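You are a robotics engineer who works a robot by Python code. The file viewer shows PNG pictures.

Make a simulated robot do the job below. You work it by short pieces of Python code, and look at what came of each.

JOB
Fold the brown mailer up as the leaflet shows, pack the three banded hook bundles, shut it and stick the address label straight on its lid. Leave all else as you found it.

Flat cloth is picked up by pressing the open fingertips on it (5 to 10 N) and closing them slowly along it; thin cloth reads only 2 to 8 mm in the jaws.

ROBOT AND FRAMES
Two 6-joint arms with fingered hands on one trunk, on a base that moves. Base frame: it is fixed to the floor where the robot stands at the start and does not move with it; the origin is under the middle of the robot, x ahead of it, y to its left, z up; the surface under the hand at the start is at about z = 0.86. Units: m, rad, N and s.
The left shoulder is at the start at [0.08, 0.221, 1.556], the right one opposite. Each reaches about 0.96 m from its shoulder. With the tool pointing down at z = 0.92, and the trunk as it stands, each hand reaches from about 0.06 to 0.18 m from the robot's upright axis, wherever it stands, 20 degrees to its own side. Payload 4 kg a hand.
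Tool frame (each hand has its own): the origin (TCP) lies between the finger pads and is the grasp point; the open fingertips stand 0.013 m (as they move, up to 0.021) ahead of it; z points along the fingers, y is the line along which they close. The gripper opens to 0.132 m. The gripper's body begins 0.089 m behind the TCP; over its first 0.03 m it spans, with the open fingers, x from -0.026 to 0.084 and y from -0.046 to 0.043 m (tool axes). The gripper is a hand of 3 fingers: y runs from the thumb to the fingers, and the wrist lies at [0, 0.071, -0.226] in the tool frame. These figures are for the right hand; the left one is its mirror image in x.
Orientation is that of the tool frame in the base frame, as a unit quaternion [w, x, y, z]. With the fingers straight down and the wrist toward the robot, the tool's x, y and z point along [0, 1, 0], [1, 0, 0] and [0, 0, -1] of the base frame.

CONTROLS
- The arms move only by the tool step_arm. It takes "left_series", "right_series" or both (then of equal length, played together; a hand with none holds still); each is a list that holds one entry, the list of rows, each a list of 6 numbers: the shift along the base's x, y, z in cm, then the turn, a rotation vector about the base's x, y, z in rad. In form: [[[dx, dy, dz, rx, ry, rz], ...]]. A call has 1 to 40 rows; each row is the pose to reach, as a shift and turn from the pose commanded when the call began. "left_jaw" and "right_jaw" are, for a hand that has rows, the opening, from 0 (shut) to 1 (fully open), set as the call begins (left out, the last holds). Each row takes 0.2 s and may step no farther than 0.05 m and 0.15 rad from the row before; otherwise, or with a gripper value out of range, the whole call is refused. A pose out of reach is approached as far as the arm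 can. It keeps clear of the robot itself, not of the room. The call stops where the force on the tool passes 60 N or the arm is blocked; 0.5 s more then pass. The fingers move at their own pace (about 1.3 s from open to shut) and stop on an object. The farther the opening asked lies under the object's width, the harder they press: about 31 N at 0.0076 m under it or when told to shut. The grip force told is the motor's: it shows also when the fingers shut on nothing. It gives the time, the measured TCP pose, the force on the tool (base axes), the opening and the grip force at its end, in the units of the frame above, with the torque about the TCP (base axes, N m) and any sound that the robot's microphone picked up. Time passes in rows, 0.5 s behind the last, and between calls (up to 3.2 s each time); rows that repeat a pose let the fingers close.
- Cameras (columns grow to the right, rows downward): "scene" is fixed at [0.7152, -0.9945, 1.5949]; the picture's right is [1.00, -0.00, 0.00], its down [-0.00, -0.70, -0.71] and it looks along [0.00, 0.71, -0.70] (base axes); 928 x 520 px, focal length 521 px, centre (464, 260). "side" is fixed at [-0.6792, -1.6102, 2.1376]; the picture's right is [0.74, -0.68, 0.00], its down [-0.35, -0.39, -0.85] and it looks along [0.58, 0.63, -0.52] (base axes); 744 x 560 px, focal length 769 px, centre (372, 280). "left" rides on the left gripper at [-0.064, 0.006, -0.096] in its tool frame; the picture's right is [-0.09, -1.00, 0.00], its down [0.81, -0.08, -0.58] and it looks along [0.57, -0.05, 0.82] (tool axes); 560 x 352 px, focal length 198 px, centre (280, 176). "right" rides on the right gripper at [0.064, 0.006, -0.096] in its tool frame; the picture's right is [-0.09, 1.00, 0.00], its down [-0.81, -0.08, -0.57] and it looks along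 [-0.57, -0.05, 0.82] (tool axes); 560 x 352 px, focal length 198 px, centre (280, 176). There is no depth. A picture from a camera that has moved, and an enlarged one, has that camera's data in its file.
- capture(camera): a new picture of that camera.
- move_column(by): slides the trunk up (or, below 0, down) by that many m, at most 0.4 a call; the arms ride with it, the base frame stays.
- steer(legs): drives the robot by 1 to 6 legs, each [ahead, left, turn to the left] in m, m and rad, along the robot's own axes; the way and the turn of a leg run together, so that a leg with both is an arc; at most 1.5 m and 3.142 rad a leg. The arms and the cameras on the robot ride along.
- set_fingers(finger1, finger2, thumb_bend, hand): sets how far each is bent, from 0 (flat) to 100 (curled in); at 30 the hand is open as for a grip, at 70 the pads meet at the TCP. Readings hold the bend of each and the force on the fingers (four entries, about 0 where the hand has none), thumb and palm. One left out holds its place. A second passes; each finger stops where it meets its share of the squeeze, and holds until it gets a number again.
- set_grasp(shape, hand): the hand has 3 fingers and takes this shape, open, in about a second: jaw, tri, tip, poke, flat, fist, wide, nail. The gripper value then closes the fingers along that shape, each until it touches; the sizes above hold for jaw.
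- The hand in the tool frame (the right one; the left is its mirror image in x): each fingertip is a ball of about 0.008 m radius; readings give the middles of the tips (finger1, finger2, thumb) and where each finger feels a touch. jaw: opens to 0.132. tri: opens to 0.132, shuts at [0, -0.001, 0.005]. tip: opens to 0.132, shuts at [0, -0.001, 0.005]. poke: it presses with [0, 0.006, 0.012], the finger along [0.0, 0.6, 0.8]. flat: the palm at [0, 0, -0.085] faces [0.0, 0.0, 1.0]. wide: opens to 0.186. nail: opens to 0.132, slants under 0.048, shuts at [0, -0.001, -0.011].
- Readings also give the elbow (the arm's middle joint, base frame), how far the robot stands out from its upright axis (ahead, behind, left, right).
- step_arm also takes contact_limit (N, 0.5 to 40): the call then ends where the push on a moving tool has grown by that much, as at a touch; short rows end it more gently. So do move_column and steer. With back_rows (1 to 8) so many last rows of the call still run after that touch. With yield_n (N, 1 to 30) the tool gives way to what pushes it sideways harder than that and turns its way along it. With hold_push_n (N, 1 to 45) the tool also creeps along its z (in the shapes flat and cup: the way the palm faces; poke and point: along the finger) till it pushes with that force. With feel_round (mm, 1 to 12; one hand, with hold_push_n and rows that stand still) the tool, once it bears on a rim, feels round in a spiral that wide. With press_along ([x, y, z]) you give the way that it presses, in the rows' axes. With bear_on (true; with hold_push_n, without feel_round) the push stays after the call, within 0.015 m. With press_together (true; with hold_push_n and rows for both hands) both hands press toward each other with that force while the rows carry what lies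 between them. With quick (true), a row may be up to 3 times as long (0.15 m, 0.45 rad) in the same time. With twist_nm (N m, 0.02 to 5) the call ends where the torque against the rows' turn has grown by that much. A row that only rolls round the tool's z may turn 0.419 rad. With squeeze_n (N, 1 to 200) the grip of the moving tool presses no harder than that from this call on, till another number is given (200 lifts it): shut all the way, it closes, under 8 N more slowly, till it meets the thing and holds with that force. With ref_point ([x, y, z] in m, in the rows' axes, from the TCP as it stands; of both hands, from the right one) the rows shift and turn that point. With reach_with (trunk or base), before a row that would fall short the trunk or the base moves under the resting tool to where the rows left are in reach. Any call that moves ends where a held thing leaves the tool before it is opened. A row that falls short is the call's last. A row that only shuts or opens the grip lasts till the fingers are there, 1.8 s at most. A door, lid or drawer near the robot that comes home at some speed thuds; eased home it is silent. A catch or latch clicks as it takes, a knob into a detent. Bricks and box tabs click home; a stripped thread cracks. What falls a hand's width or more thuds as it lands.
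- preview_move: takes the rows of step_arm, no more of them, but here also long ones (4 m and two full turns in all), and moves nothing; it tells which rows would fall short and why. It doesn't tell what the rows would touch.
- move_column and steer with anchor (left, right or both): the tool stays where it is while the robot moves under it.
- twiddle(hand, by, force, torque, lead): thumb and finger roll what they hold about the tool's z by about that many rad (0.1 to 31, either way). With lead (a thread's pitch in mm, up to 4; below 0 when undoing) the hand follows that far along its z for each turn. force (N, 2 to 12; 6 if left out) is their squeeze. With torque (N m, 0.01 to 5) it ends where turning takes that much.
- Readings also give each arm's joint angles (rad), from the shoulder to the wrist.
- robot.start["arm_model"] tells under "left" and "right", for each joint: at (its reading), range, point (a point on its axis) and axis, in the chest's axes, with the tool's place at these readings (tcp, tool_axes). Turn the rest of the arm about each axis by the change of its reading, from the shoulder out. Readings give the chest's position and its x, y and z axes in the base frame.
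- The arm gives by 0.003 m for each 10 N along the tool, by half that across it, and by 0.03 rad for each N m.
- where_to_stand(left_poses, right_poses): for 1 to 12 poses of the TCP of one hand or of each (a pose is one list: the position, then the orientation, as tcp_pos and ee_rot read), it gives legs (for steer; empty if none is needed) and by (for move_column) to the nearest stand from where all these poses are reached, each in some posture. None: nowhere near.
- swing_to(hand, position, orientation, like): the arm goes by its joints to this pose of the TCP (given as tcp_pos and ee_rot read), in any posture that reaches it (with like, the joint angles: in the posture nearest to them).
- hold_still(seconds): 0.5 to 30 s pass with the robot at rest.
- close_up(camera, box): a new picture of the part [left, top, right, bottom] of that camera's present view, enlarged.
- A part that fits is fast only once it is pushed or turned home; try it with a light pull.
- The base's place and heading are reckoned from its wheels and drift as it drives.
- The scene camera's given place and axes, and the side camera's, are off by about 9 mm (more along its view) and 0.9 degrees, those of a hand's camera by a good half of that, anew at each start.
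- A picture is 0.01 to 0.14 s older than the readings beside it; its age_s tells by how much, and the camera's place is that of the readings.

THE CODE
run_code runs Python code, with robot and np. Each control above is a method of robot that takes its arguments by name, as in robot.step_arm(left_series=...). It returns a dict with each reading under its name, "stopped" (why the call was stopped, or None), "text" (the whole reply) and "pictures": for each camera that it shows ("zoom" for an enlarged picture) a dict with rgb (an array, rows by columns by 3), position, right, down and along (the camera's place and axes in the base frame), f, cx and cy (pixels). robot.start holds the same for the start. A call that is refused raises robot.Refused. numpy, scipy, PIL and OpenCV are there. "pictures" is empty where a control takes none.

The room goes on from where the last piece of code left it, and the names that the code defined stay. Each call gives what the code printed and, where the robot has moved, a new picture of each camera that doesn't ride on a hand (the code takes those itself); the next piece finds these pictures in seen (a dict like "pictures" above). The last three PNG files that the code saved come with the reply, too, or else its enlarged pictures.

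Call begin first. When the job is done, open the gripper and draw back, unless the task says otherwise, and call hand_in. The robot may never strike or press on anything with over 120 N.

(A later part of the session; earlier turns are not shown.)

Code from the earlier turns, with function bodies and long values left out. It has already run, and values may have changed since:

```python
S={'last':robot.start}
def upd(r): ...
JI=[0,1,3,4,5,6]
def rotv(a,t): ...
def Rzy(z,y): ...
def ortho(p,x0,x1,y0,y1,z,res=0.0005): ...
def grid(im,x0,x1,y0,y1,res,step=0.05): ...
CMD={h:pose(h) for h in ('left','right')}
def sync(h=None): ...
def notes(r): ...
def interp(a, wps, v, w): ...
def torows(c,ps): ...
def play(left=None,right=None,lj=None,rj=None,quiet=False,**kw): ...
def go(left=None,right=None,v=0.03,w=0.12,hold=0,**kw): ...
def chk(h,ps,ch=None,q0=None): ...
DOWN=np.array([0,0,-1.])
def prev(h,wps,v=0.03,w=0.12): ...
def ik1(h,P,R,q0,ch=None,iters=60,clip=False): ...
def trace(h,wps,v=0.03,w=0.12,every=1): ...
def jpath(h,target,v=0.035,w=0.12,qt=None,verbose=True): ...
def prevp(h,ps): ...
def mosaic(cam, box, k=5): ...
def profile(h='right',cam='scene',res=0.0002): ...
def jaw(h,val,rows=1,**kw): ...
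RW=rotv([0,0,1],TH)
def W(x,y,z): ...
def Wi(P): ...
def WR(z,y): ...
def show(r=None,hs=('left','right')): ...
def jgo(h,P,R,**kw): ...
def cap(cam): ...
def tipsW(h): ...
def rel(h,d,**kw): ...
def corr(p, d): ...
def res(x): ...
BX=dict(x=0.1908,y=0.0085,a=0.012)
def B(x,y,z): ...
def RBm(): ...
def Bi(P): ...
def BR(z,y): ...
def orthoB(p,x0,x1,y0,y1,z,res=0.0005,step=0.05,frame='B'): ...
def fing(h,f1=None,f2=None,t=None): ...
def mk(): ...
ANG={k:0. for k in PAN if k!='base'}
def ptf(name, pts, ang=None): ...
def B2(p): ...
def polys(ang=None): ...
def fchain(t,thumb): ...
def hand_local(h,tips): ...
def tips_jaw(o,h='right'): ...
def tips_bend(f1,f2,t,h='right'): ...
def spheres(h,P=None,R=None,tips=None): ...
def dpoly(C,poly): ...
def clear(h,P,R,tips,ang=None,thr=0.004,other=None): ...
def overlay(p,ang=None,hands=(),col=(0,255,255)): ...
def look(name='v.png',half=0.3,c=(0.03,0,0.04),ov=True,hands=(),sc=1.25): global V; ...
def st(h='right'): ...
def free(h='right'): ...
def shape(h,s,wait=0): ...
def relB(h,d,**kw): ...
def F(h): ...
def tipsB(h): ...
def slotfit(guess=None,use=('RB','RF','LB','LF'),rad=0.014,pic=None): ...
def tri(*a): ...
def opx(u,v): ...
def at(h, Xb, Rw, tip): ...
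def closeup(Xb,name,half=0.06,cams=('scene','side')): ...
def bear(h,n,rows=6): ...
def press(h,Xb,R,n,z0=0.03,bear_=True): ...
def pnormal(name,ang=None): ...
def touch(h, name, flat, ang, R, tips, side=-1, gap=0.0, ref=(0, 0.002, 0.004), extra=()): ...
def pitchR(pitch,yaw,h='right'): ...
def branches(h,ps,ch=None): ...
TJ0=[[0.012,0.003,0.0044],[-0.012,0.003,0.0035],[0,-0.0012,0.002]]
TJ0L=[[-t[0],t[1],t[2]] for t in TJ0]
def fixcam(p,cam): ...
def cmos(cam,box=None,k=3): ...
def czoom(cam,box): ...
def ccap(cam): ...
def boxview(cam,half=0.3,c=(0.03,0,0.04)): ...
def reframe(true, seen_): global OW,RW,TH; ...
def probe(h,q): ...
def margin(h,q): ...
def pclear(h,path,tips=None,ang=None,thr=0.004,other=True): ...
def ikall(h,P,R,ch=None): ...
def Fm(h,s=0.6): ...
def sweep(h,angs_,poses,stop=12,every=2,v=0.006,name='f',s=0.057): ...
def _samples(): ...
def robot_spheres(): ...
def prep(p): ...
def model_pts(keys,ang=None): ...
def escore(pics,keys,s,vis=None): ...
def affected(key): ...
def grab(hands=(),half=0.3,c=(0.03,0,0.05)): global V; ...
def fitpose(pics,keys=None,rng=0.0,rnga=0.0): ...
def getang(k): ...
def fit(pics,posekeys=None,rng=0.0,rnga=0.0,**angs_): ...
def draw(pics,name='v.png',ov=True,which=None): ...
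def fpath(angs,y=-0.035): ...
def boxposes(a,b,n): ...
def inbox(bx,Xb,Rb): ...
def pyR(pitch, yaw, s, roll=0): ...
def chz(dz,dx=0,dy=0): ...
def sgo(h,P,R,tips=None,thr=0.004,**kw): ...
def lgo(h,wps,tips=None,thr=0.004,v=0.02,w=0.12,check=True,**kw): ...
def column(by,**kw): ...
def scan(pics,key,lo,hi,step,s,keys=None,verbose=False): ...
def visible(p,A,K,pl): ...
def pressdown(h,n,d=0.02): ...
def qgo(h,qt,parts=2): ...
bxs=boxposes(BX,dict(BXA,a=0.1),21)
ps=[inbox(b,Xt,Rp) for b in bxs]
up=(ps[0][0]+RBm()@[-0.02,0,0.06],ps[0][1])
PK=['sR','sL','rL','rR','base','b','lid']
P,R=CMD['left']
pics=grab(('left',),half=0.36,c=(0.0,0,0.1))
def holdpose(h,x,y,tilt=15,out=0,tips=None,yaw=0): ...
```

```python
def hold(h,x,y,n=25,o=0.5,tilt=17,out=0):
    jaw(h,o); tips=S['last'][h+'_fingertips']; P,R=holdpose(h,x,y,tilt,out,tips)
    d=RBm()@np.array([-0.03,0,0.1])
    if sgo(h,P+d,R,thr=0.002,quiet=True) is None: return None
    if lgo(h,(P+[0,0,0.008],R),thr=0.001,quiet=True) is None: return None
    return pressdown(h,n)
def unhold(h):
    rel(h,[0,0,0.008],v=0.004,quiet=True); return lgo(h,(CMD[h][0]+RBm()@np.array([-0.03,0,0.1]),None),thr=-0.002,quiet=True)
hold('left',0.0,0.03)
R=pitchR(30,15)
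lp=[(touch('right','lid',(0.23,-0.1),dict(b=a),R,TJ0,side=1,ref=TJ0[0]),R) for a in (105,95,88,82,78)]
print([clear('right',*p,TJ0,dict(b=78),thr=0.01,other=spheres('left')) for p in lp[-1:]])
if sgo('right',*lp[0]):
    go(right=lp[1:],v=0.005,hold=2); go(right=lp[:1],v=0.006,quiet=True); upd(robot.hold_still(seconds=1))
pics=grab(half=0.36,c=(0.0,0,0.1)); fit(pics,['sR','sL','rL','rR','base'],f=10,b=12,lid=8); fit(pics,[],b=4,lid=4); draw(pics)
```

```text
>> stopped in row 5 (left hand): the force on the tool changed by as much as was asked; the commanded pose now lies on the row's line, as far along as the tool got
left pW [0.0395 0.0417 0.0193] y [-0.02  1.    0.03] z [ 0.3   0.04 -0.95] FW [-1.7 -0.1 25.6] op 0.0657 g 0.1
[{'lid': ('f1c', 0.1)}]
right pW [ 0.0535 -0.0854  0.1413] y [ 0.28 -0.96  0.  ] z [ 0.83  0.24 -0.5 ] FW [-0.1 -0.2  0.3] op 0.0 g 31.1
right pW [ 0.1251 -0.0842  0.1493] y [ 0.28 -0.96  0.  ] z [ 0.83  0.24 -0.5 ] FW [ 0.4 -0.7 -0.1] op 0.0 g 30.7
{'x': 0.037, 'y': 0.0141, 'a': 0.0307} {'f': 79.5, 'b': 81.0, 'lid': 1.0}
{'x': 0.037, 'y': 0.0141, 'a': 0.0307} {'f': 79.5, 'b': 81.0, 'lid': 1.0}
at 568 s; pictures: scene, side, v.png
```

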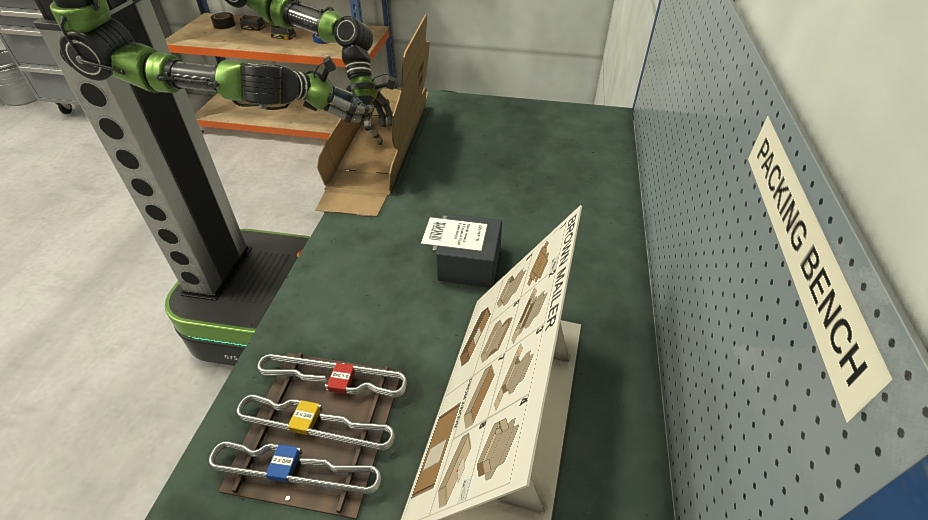

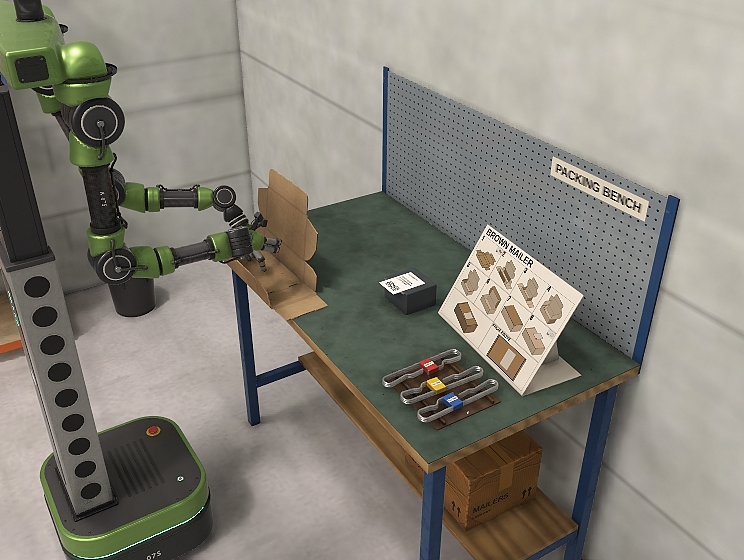

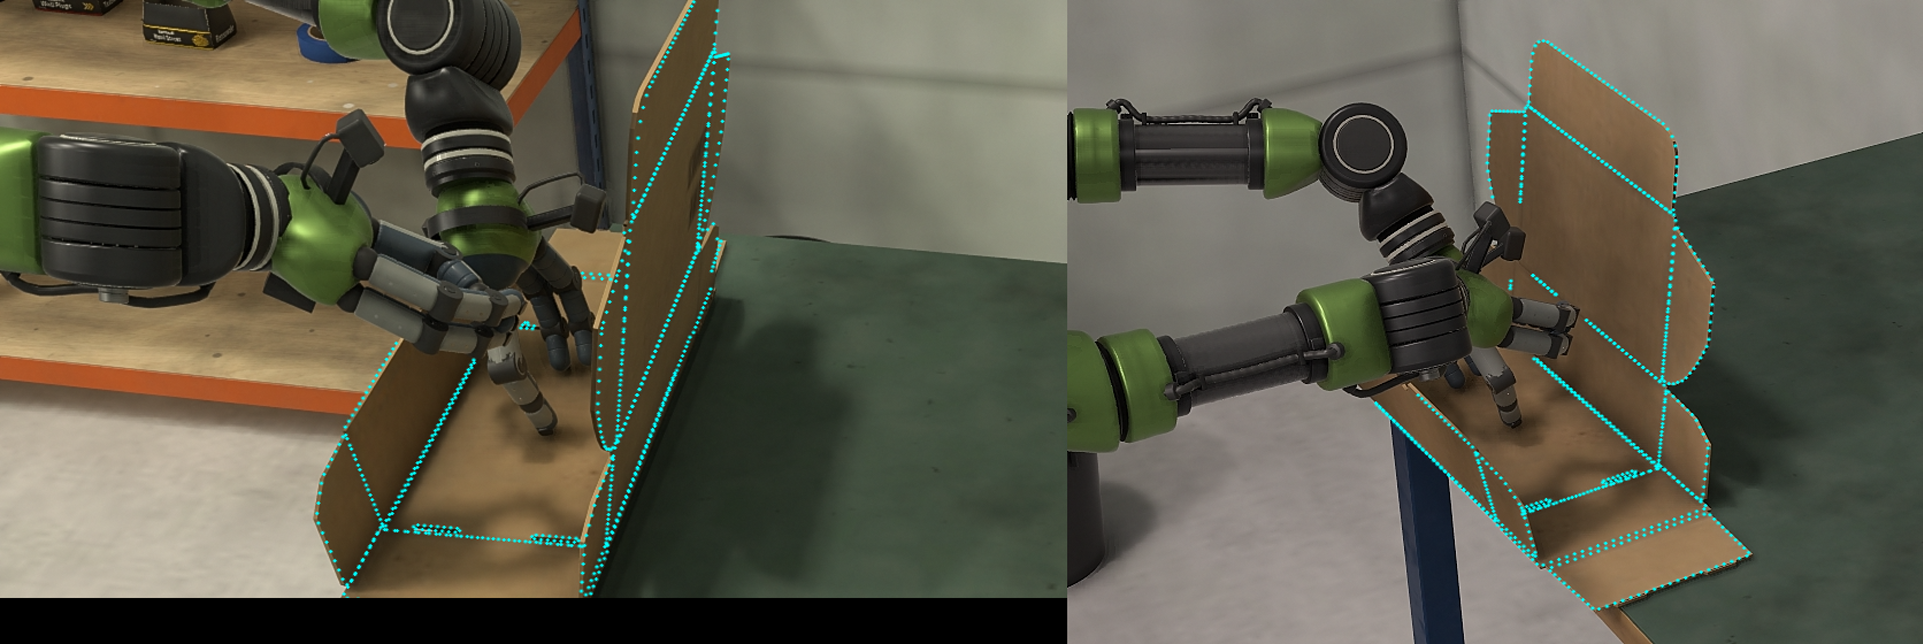

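```python
def nudge_f(a,y=-0.08):
    R=pitchR(45,15); fp=[(touch('right','f',(-0.0762-0.058,y),dict(f=x),R,TJ0,ref=TJ0[0]),R) for x in (65,80,a)]
    if lgo('right',[(fp[0][0]+[0,0,0.07],R),fp[0]],quiet=True) is None: return
    go(right=fp[1:],v=0.004,hold=2); go(right=fp[:1],v=0.006,quiet=True)
nudge_f(95)
pics=grab(half=0.3,c=(0.0,0,0.07)); fit(pics,[],f=12)
def earpath(h,name,angs_,tips,tilt,z=0.048,rad=0.05,yaw=0,out=0):
    s=1 if h=='left' else -1; t=-1 if name[1]=='F' else 1; res=[]
    for a in angs_:
        tl=np.interp(a,[0,130],tilt); yw=np.interp(a,[0,130],np.broadcast_to(yaw,2))
        R=RBm()@rotv([0,1,0],-np.radians(tl))@rotv([1,0,0],-s*np.radians(out))@rotv([0,0,1],s*np.radians(yw))@Rzy(DOWN,(0,s,0))
        res.append((touch(h,name,(t*(0.0762+z),s*(0.1378+rad)),{name:a},R,tips,ref=tips[2]),R))
    return res
EA=[-15,0,20,40,60,80,100,115,130,140]; tj=tips_jaw(1)
for name,tilt,yaw in (('eFR',(20,15),0),('eBR',(5,30),(0,0))):
    ep=earpath('right',name,EA,tj,tilt,yaw=yaw)
    for a,p in zip(EA,ep): print(name,a,Bi(p[0]+p[1]@tj[2]),clear('right',*p,tj,{name:a,'b':88},thr=0.012,other=spheres('left')))
    branches('right',ep)
```

```text
right pW [-0.057  -0.0683  0.0563] y [ 0.29 -0.96  0.  ] z [ 0.68  0.2  -0.7 ] FW [-0.9 -0.2 -0.1] op 0.0 g 30.8
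{'x': 0.037, 'y': 0.0141, 'a': 0.0307} {'f': 87.5, 'b': 81.0, 'lid': 1.0}
eFR -15 [-0.1009 -0.1835  0.0485] {'eFR': ('thc', 0.1)}
eFR 0 [-0.0883 -0.1878  0.049 ] {'eFR': ('thc', 0.0)}
eFR 20 [-0.0706 -0.1882  0.0498] {'eFR': ('thc', 0.0)}
eFR 40 [-0.0539 -0.1826  0.0505] {'eFR': ('thc', 0.1)}
eFR 60 [-0.0401 -0.1715  0.0511] {'eFR': ('thc', 0.1)}
eFR 80 [-0.0308 -0.1564  0.0515] {'eFR': ('thc', 0.0)}
eFR 100 [-0.0274 -0.139   0.0517] {'eFR': ('thc', 0.1)}
eFR 115 [-0.0288 -0.1258  0.0516] {'eFR': ('thc', 0.0)}
eFR 130 [-0.0336 -0.1134  0.0514] {'eFR': ('thc', 0.0)}
eFR 140 [-0.0381 -0.1063  0.0512] {'eFR': ('thc', 0.0)}
  start [ 0.37 -0.14  1.71  0.77 -1.58  1.05] end [ 0.1   0.02  1.57  0.73 -1.47  1.32] margin 0.23 bad []
  start [ 0.37 -0.14  1.71 -2.38  1.58 -2.09] end [ 0.1   0.02  1.57 -2.41  1.47 -1.82] margin 0.23 bad []
eBR -15 [ 0.1125 -0.1817  0.0443] {'eBR': ('thb', 7.1)}
eBR 0 [ 0.099  -0.1878  0.0465] {'eBR': ('thc', 8.1)}
eBR 20 [ 0.0802 -0.1897  0.0495] {'eBR': ('thc', 7.6)}
eBR 40 [ 0.0615 -0.1842  0.0524] {'eBR': ('thc', 6.4)}
eBR 60 [ 0.046  -0.1716  0.0549] {'eBR': ('thc', 3.3)}
eBR 80 [ 0.0368 -0.1564  0.0563] {'eBR': ('thc', 1.1)}
eBR 100 [ 0.0334 -0.139   0.0569] {'eBR': ('thc', -1.0)}
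eBR 115 [ 0.0348 -0.1258  0.0567] {'eBR': ('thc', -2.6)}
eBR 130 [ 0.0395 -0.1134  0.0559] {'eBR': ('thc', -3.9)}
eBR 140 [ 0.0444 -0.106   0.0551] {'eBR': ('thc', -4.7), 'dR': ('cam', 10.2)}
  start [ 0.18  0.75  0.46  0.71 -1.37  1.12] end [ 0.09  0.1   1.42  0.81 -1.23  1.09] margin 0.42 bad []
  start [ 0.18  0.75  0.46 -2.43  1.37 -2.02] end [ 0.09  0.1   1.42 -2.33  1.23 -2.05] margin 0.42 bad []
at 577 s; pictures: scene, side, 779_zoom.png, 780_zoom.png
```

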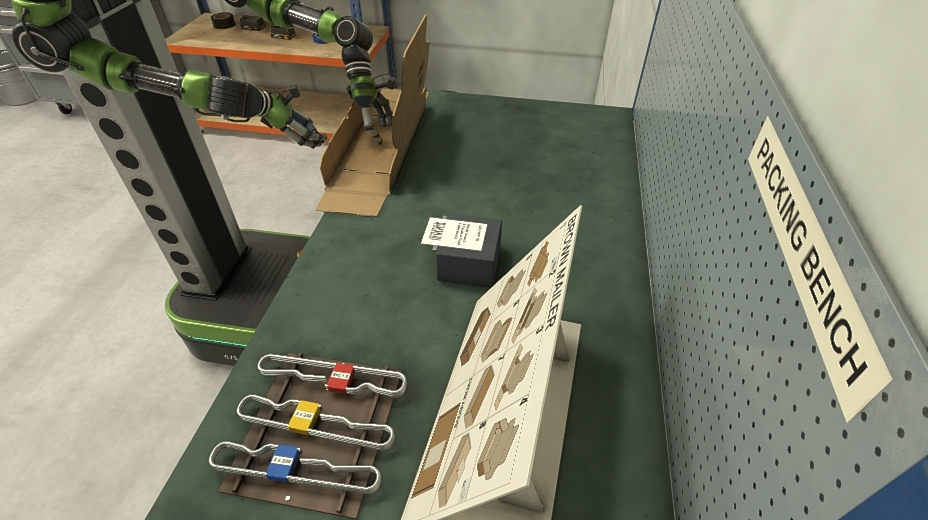

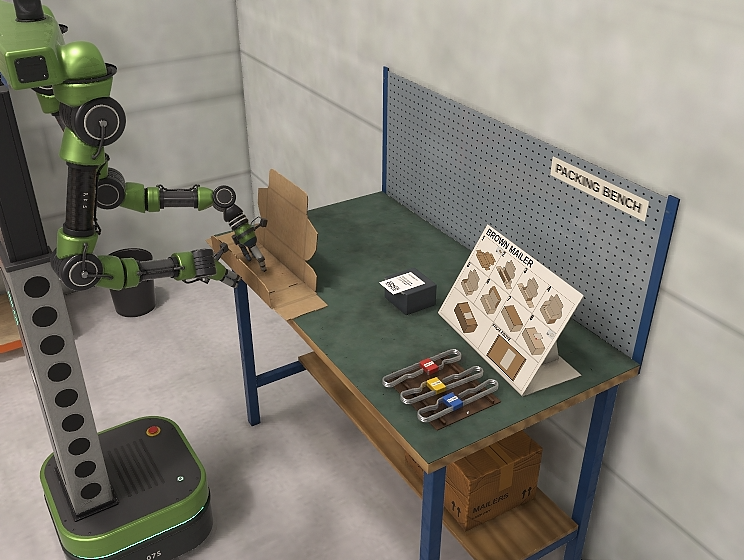

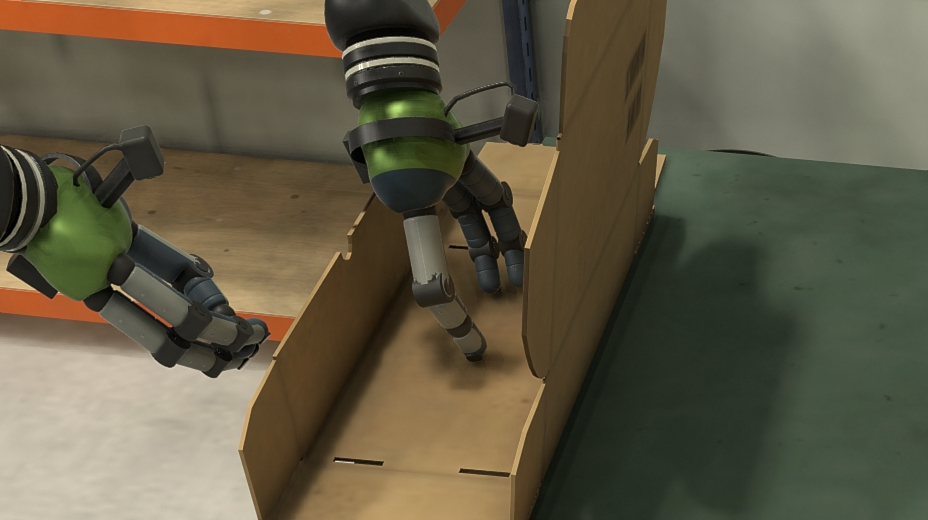

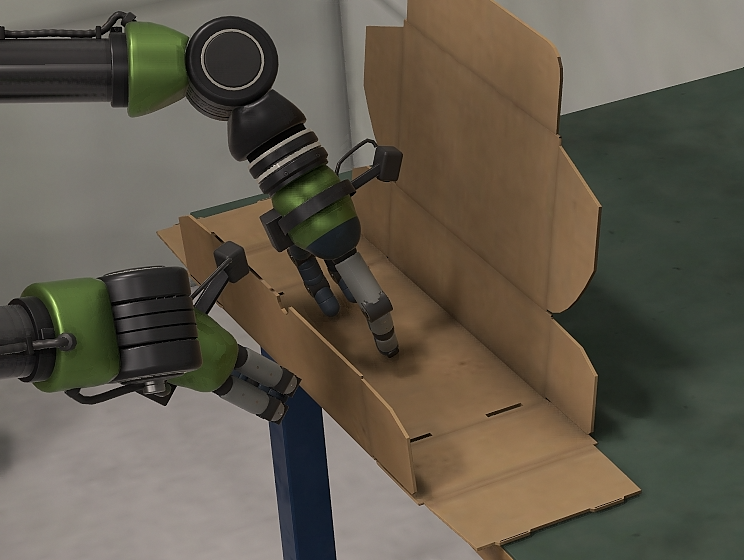

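```python
rel('right',[-0.02,-0.05,0.06],quiet=True); jaw('right',1.0); tj=S['last']['right_fingertips']
def foldear(h,name,amax,tilt,a0=-15,yaw=0,wall=None,camhand=True):
    tj=S['last'][h+'_fingertips']; EA=[a for a in [-15,0,20,40,60,80,100,115,130] if a0<=a<amax-4]+[amax]
    if EA[0]!=a0: EA=[a0]+EA
    keep=dict(ANG)
    if wall: ANG.update(wall)
    ep=earpath(h,name,EA,tj,tilt,yaw=yaw); ANG.update(keep); s=1 if h=='left' else -1
    up=(ep[0][0]+RBm()@[0,s*0.035,0.06],ep[0][1])
    if sgo(h,*up,quiet=True) is None: return
    if lgo(h,[(ep[0][0]+RBm()@[0,s*0.012,0.02],None),ep[0]],thr=0.001,quiet=True) is None: return
    if not prevp(h,interp(CMD[h],ep[1:],0.015,0.1)): return
    sweep(h,EA[1:],ep[1:],every=3,stop=7)
    pics=grab((h,),half=0.3,c=(0.0,0,0.07)); ANG[name]=amax-5; fit(pics,[],**{name:15})
    bk=earpath(h,name,[a for a in (110,90,70,55) if a<amax],tj,tilt,yaw=yaw); go(**{h:bk},v=0.008,quiet=True)
    go(**{h:(bk[-1][0]+RBm()@[0,s*0.02,0.06],None)},quiet=True)
    pics=grab((h,),half=0.3,c=(0.0,0,0.07)); fit(pics,[],**{('f' if name[1]=='F' else 'b'):10,name:(55,115)}); draw(pics,which=[0,2])
foldear('right','eFR',130,(20,15))
```

```text
right every row is in reach
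40 F [-3.1 -2.3  0.3] other [ 0.4 -0.4 24.2]
100 F [ -6.9 -17.5   6.7] other [ 7.   7.5 23.9]
STOP None
{'x': 0.037, 'y': 0.0141, 'a': 0.0307} {'f': 87.5, 'b': 81.0, 'lid': 1.0, 'eFR': 132.5}
{'x': 0.037, 'y': 0.0141, 'a': 0.0307} {'f': 79.5, 'b': 81.0, 'lid': 1.0, 'eFR': 65.5}
at 596 s; pictures: scene, side, v.png
```

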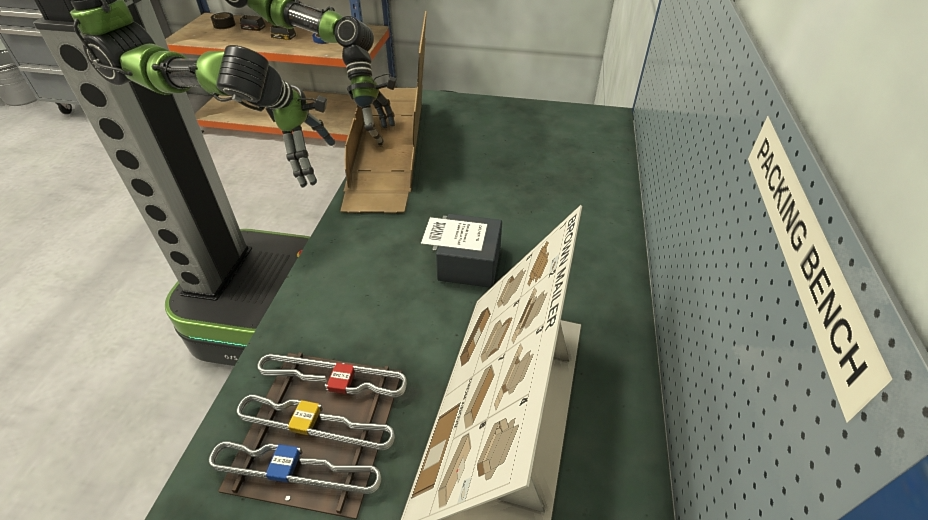

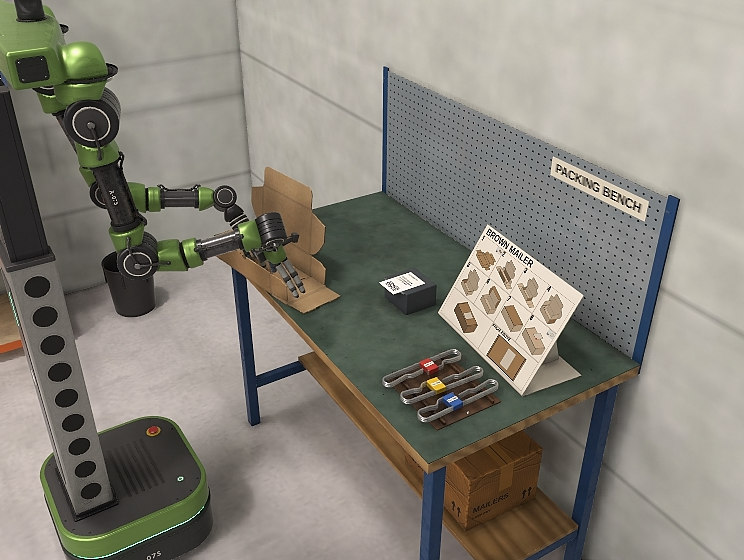

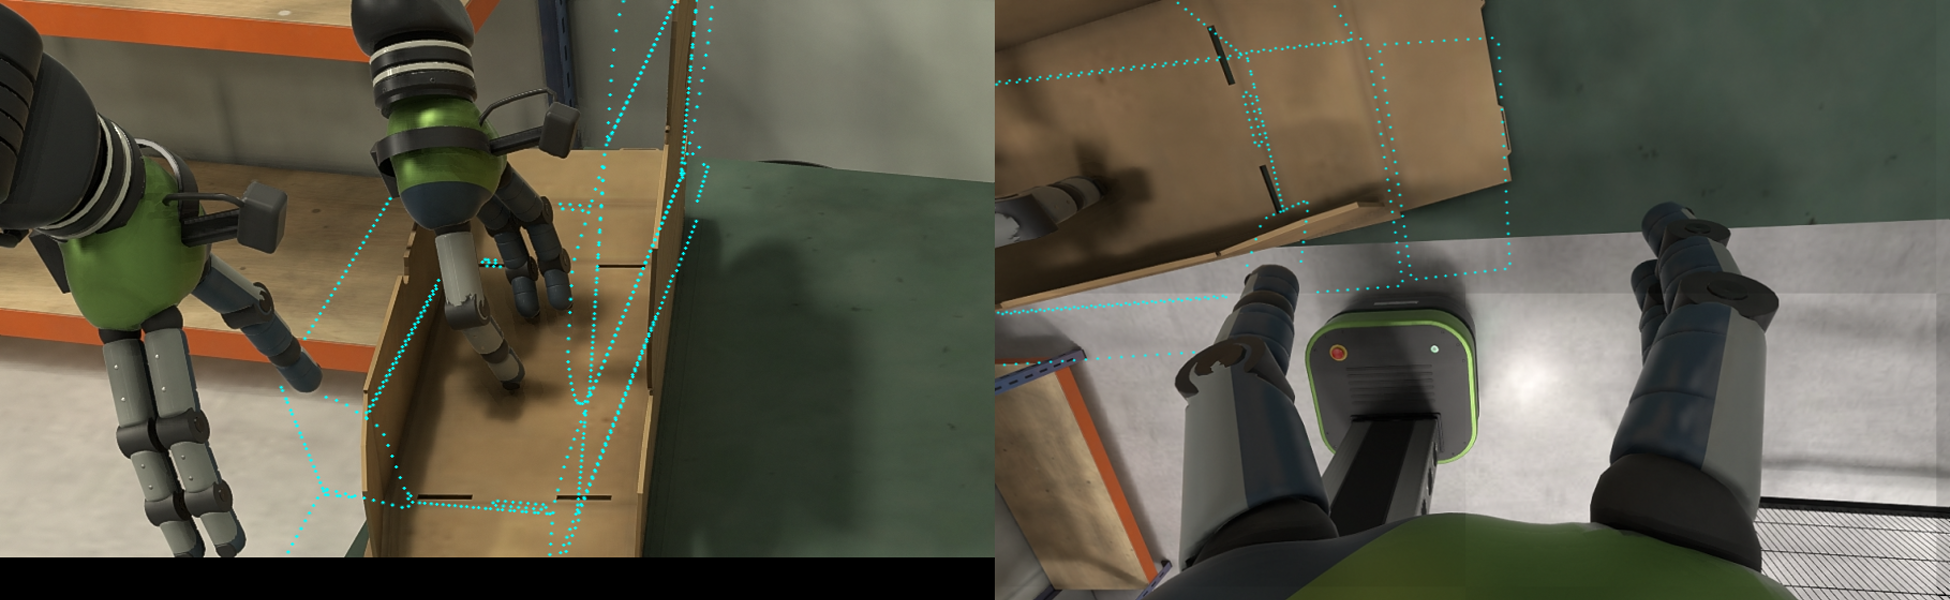

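```python
BX.update(x=0.058,y=0.02,a=0.19); ANG.update(eFR=10,f=88,b=81)
pics=grab(('right',),half=0.3,c=(0.0,0,0.07)); fit(pics,['sR','sL','rL','rR','base'],0.012,0.06,f=12,b=10,lid=6,eFR=(-5,40),RR=(0,15)); draw(pics)
show()
```

```text
{'x': 0.0543, 'y': 0.0172, 'a': 0.1682} {'f': 92.0, 'b': 82.5, 'lid': 0.5, 'eFR': 5.0, 'qR': 2.2, 'rR': 2.2}
left pW [0.0418 0.0414 0.0196] y [-0.02  1.    0.03] z [ 0.3   0.03 -0.95] FW [ 0.4 -5.6 25.7] op 0.0657 g 0.1
right pW [-0.0014 -0.2584  0.1192] y [ 0.04 -1.   -0.  ] z [ 0.31  0.01 -0.95] FW [0.4 0.4 1.2] op 0.1317 g 0.1
at 596 s; pictures: v.png
```

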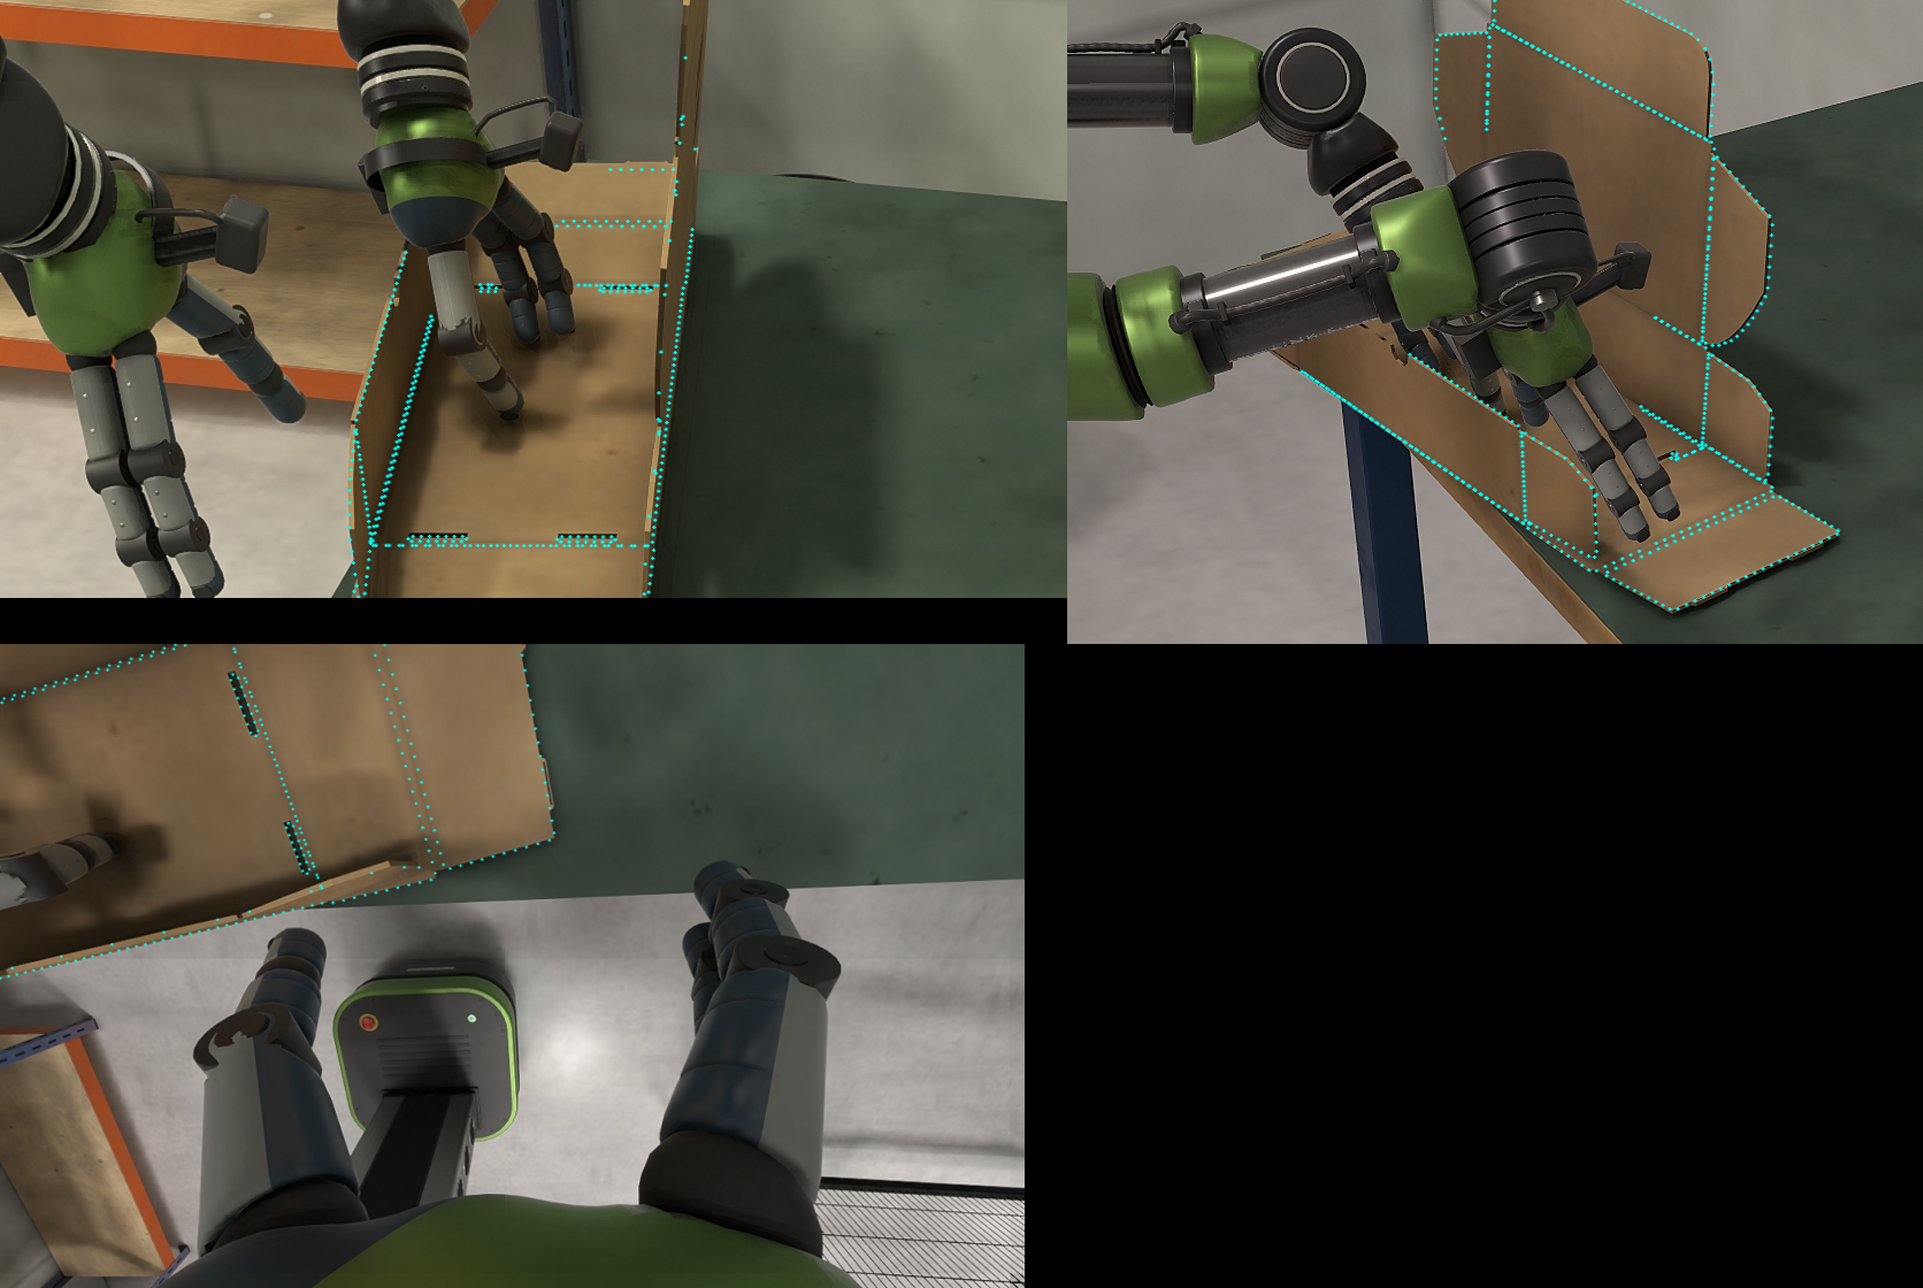

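```python
ANG.update(eFR=8); 
rel('right',[-0.02,-0.06,0.04],quiet=True)
rel('left',[0,0,0.008],v=0.004,quiet=True); lgo('left',(B(0.0,0.0,0.055),BR((0.2,0,-1),(0,1,0))),quiet=True); jaw('left',1.0); tl=S['last']['left_fingertips']
def pullpose(bx,fang):
    keep=dict(BX); BX.update(bx); best=None
    for yw in np.arange(-8,8.1,1):
        R=RBm()@rotv([0,0,1],np.radians(yw))@Rzy((0.15,0,-1),(0,1,0)); P=touch('left','f',(-0.0762-0.05,0),dict(f=fang),R,tl,side=1,ref=(0,0,0.004))
        if best is None or Bi(P)[0]<best[0]: best=(Bi(P)[0],P,R,yw)
    BX.update(keep); return best[1:3]
b0=dict(BX); b1=dict(x=0.040,y=0.017,a=0.0)
pp=[pullpose(b,f) for b,f in zip(boxposes(b0,b1,6),np.linspace(92,86,6))]
if lgo('left',(pp[0][0]+RBm()@[0.008,0,0],pp[0][1]),quiet=True):
    go(left=pp,v=0.003,w=0.03); relB('left',[0.02,0,0.0],v=0.005,quiet=True)
BX.update(b1); pics=grab(('left',),half=0.3,c=(0.0,0,0.07)); fit(pics,['sR','sL','rL','rR','base'],0.012,0.06,f=14,b=10,lid=6,eFR=(-5,40)); draw(pics,which=[0,1])
```

```text
left pW [-0.0232  0.0189  0.0455] y [ 0.08  1.   -0.03] z [ 0.14 -0.04 -0.99] FW [-0.1 -0.8 -0.1] op 0.132 g 0.2
{'x': 0.0318, 'y': 0.0352, 'a': 0.0566} {'f': 85.5, 'b': 83.5, 'lid': 0.5, 'eFR': 7.5, 'qR': 2.2, 'rR': 2.2}
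at 607 s; pictures: scene, side, v.png
```

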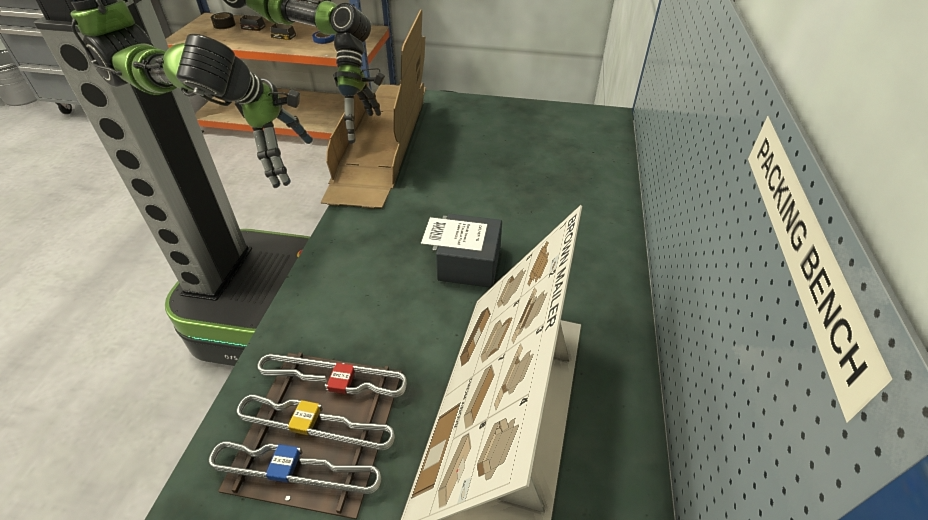

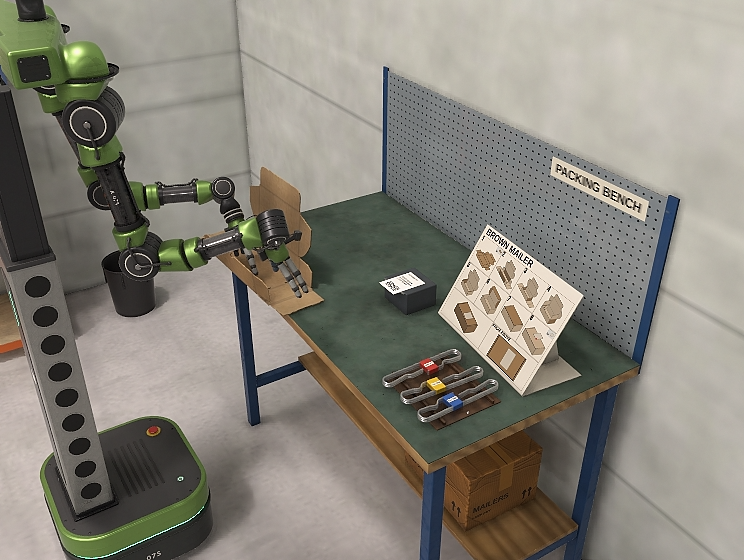

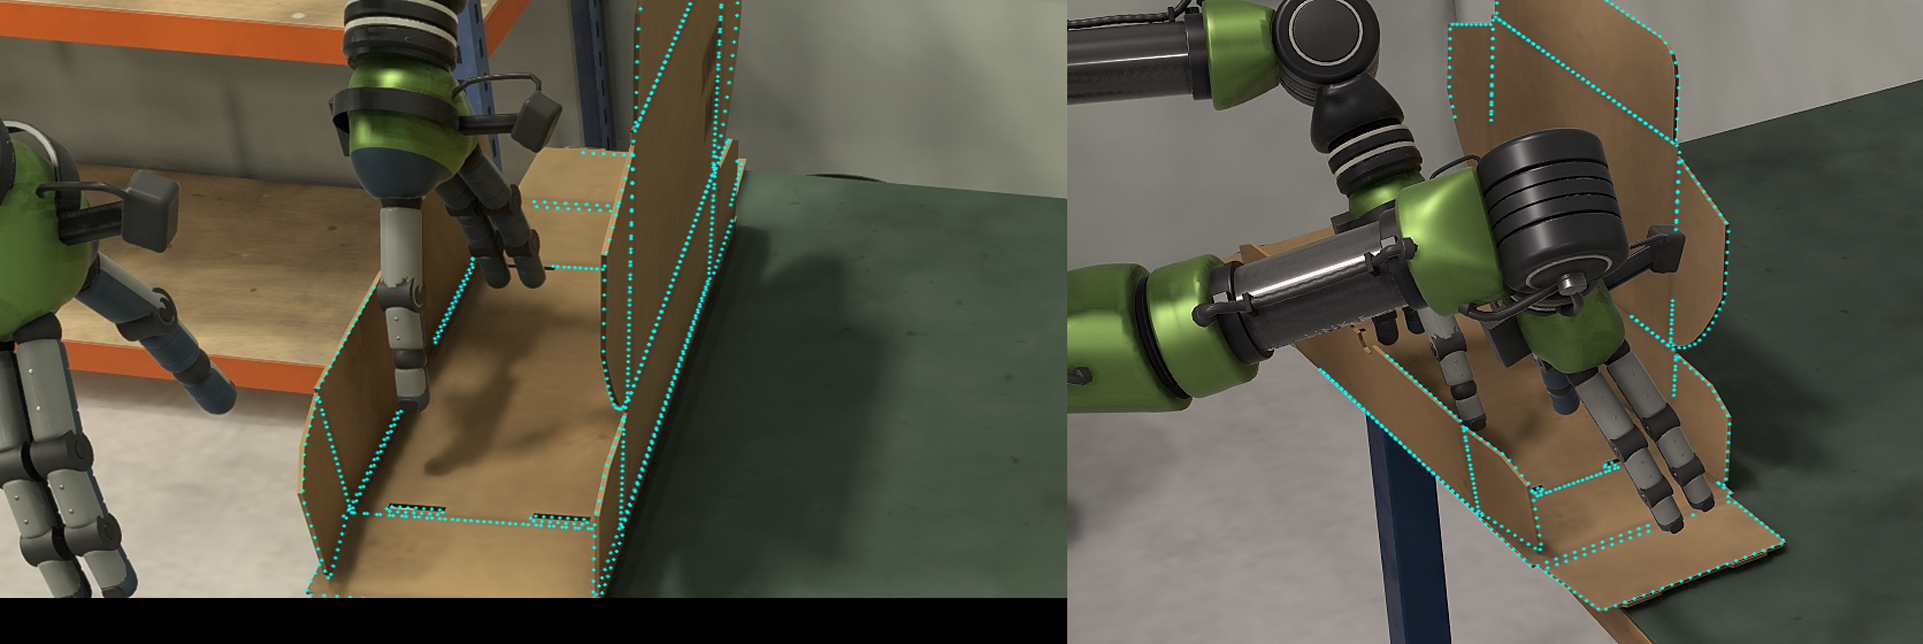

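```python
def sweep(h,angs_,poses,stop=6,every=1,v=0.005,lim=4.5):
    o='left' if h=='right' else 'right'; log=[]
    for i in range(0,len(poses),every):
        seg=poses[i:i+every]; a=angs_[min(i+every,len(poses))-1]
        path=interp(CMD[h],seg,v,0.08); r=play(**{h:path+[path[-1]]*2},quiet=True,contact_limit=lim)
        f=F(h); log.append('%s:%s'%(a,f.round(1).tolist()))
        if np.linalg.norm(f)>stop or r['stopped']: print(' '.join(log),'STOP'); return False
    print(' '.join(log)); return True
def earpath(h,name,angs_,tips,tilt,z=0.022,rad=0.057,yaw=0,out=0):
    s=1 if h=='left' else -1; t=-1 if name[1]=='F' else 1; res=[]
    for a in angs_:
        tl=np.interp(a,[0,40,130],[tilt[0],tilt[0],tilt[1]]); zz=np.interp(a,[0,60,110],[z,z,z+0.012]); rr=np.interp(a,[0,60,110],[rad,rad,rad-0.004])
        R=RBm()@rotv([0,1,0],-np.radians(tl))@rotv([1,0,0],-s*np.radians(out))@Rzy(DOWN,(0,s,0))
        res.append((touch(h,name,(t*(0.0762+zz),s*(0.1378+rr)),{name:a},R,tips,ref=tips[2]),R))
    return res
BK=['sR','sL','rL','rR','base']
def foldear(h,name,amax,tilt,a0=-12,wall=None):
    tj=S['last'][h+'_fingertips']; EA=[a0]+[a for a in [10,25,40,60,80,100,115,130] if a0+5<a<amax-4]+[amax]
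    keep=dict(ANG)
    if wall: ANG.update(wall)
    ep=earpath(h,name,EA,tj,tilt); ANG.update(keep); s=1 if h=='left' else -1
    o=spheres('left' if h=='right' else 'right')
    bad=[(a,c) for a,p in zip(EA,ep) for c in [clear(h,*p,tj,{name:a,**(wall or {})},thr=0.003,other=o)] if set(c)-{name}]
    if bad: print('near',bad)
    up=(ep[0][0]+RBm()@[0,s*0.04,0.075],ep[0][1])
    if sgo(h,*up,quiet=True) is None: return
    if lgo(h,[(ep[0][0]+RBm()@[0,s*0.025,0.03],None),ep[0]],thr=0.001,quiet=True) is None: return
    if not prevp(h,interp(CMD[h],ep[1:],0.015,0.1)): return
    if not sweep(h,EA[1:],ep[1:]):
        pics=grab((h,),half=0.3,c=(0.0,0,0.07)); draw(pics,ov=False); return False
    pics=grab((h,),half=0.3,c=(0.0,0,0.07)); ANG[name]=amax-5; fit(pics,BK,**{name:15})
    bk=earpath(h,name,[a for a in (110,90,75,62) if a<amax],tj,(tilt[1],tilt[1])); go(**{h:bk},v=0.008,quiet=True)
    go(**{h:(bk[-1][0]+RBm()@[-0.01,s*0.03,0.07],None)},quiet=True)
    pics=grab((h,),half=0.3,c=(0.0,0,0.07)); fit(pics,BK,**{('f' if name[1]=='F' else 'b'):10,name:(55,115)}); draw(pics,which=[0,2]); return True
lgo('left',(B(-0.01,0,0.06),BR((0.3,0,-1),(0,1,0))),quiet=True); jaw('left',0.8)
P,R=holdpose('left',0.012,-0.005,17,0,S['last']['left_fingertips']); lgo('left',(P+[0,0,0.008],R),thr=0.001,quiet=True); pressdown('left',32)
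pics=grab(half=0.3,c=(0.0,0,0.07)); fit(pics,BK,f=6,b=6)
foldear('right','eFR',130,(15,12))
```

```text
>> stopped in row 2 (left hand): the force on the tool changed by as much as was asked; the commanded pose now lies on the row's line, as far along as the tool got
left pW [0.046  0.0317 0.0178] y [-0.06  1.    0.02] z [ 0.29  0.04 -0.96] FW [-3.2 -4.  29.5] op 0.1059 g 0.1
{'x': 0.0324, 'y': 0.0359, 'a': 0.0567} {'f': 85.5, 'b': 83.5, 'lid': 0.5, 'eFR': 7.5, 'qR': 2.2, 'rR': 2.2}
right every row is in reach
10:[-0.8, 0.7, 0.5] 25:[0.1, -0.2, 0.1] 40:[-1.0, -1.6, -0.5] 60:[-0.2, -0.1, -0.5] 80:[0.1, -0.8, -0.4] 100:[0.5, -1.0, 0.6] 115:[0.4, -1.5, 0.1] 130:[0.3, -1.6, 0.5]
{'x': 0.0326, 'y': 0.0362, 'a': 0.0577} {'f': 85.5, 'b': 83.5, 'lid': 0.5, 'eFR': 131.5, 'qR': 2.2, 'rR': 2.2}
{'x': 0.033, 'y': 0.0357, 'a': 0.0561} {'f': 84.5, 'b': 83.5, 'lid': 0.5, 'eFR': 88.5, 'qR': 2.2, 'rR': 2.2}
at 633 s; pictures: scene, side, v.png
```

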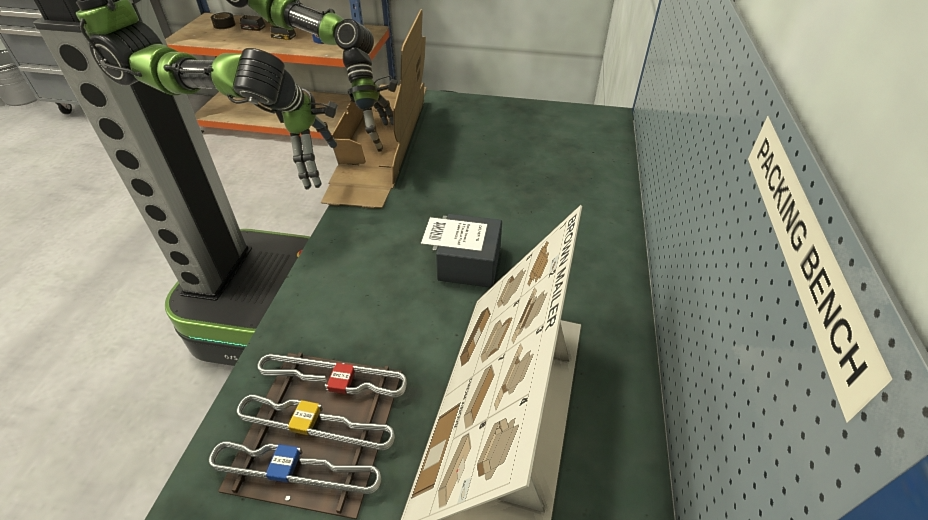

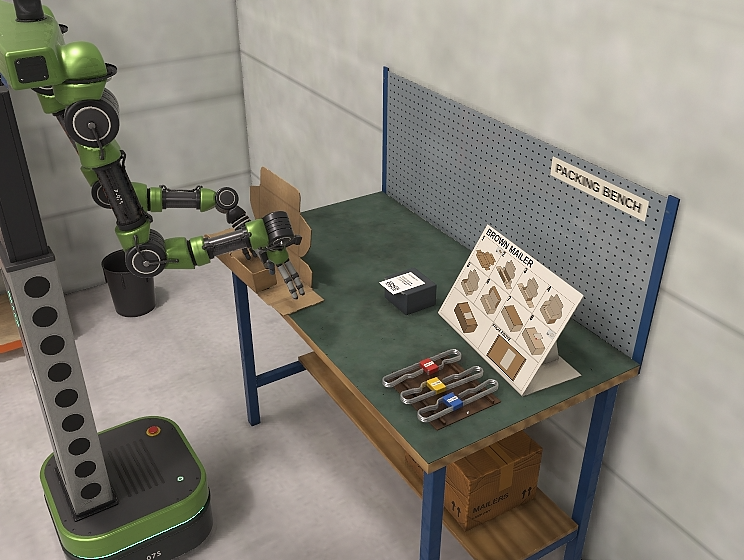

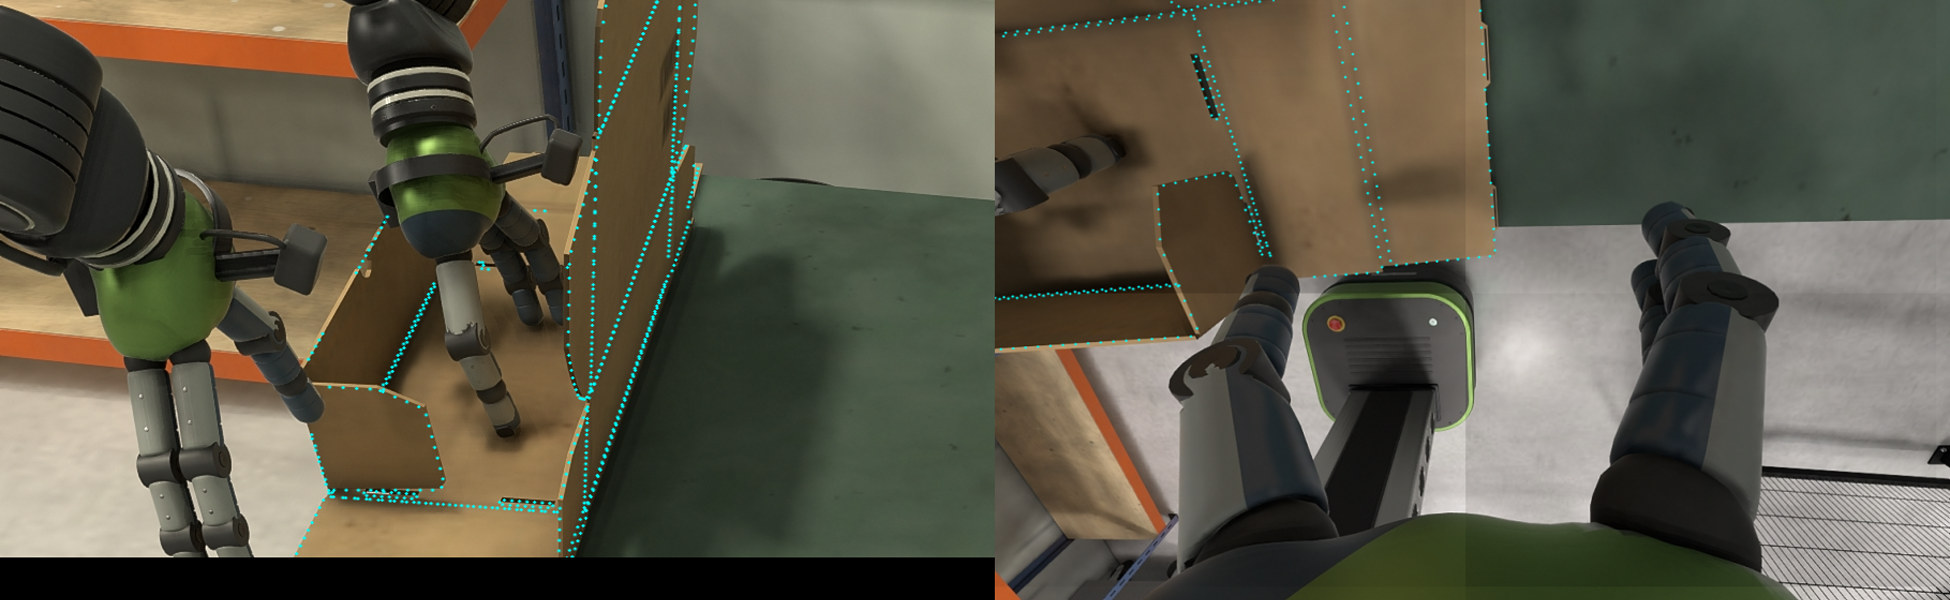

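```python
rel('left',[0,0,0.012],v=0.004,quiet=True)
column(-0.06,anchor='both'); show()
pressdown('left',32)
pics=grab(half=0.3,c=(0.0,0,0.07)); fit(pics,BK,f=6,b=6)
r=sgo('right',B(0.04,-0.36,0.14),BR((0.2,0,-1),(0,-1,0)))
if r: foldear('right','eBR',128,(0,28),wall=dict(b=85))
```

```text
>> stopped in row 3 (left hand): the held thing left the tool; the commanded pose is now the measured one
chest z 1.478
left pW [0.0448 0.0335 0.019 ] y [-0.06  1.    0.01] z [ 0.29  0.03 -0.96] FW [-0.8  0.8  3.2] op 0.1062 g 0.1
right pW [ 0.0002 -0.2461  0.1081] y [ 0.06 -1.   -0.  ] z [ 0.21  0.02 -0.98] FW [ 0.6  0.3 -0.3] op 0.1304 g 0.0
  >> stopped in row 2 (left hand): the force on the tool changed by as much as was asked; the commanded pose now lies on the row's line, as far along as the tool got
left pW [0.045  0.0329 0.0178] y [-0.06  1.    0.03] z [ 0.29  0.05 -0.96] FW [-3.1 -3.  32.2] op 0.1038 g 0.0
{'x': 0.0324, 'y': 0.0357, 'a': 0.0567} {'f': 83.5, 'b': 83.5, 'lid': 0.5, 'eFR': 88.5, 'qR': 2.2, 'rR': 2.2}
right pW [ 0.0911 -0.3237  0.1401] y [ 0.05 -1.    0.  ] z [ 0.2   0.01 -0.98] FW [ 0.4 -0.6 -0.2] op 0.1304 g 0.1
right every row is in reach
10:[0.0, -1.2, -0.2] 25:[1.3, 0.2, -0.8] 40:[1.7, -0.6, -0.1] 60:[1.0, -0.5, 0.0] 80:[0.2, -0.1, -0.2] 100:[0.1, -1.0, -0.3] 115:[-0.2, -1.0, 0.2] 128:[-0.8, -0.3, -0.1]
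{'x': 0.034, 'y': 0.0369, 'a': 0.0562} {'f': 83.5, 'b': 83.5, 'lid': 0.5, 'eFR': 88.5, 'eBR': 121.5, 'qR': 2.2, 'rR': 2.2}
{'x': 0.0336, 'y': 0.0309, 'a': 0.0585} {'f': 83.5, 'b': 87.0, 'lid': 0.5, 'eFR': 88.5, 'eBR': 93.0, 'qR': 2.2, 'rR': 2.2}
at 661 s; pictures: scene, side, v.png
```

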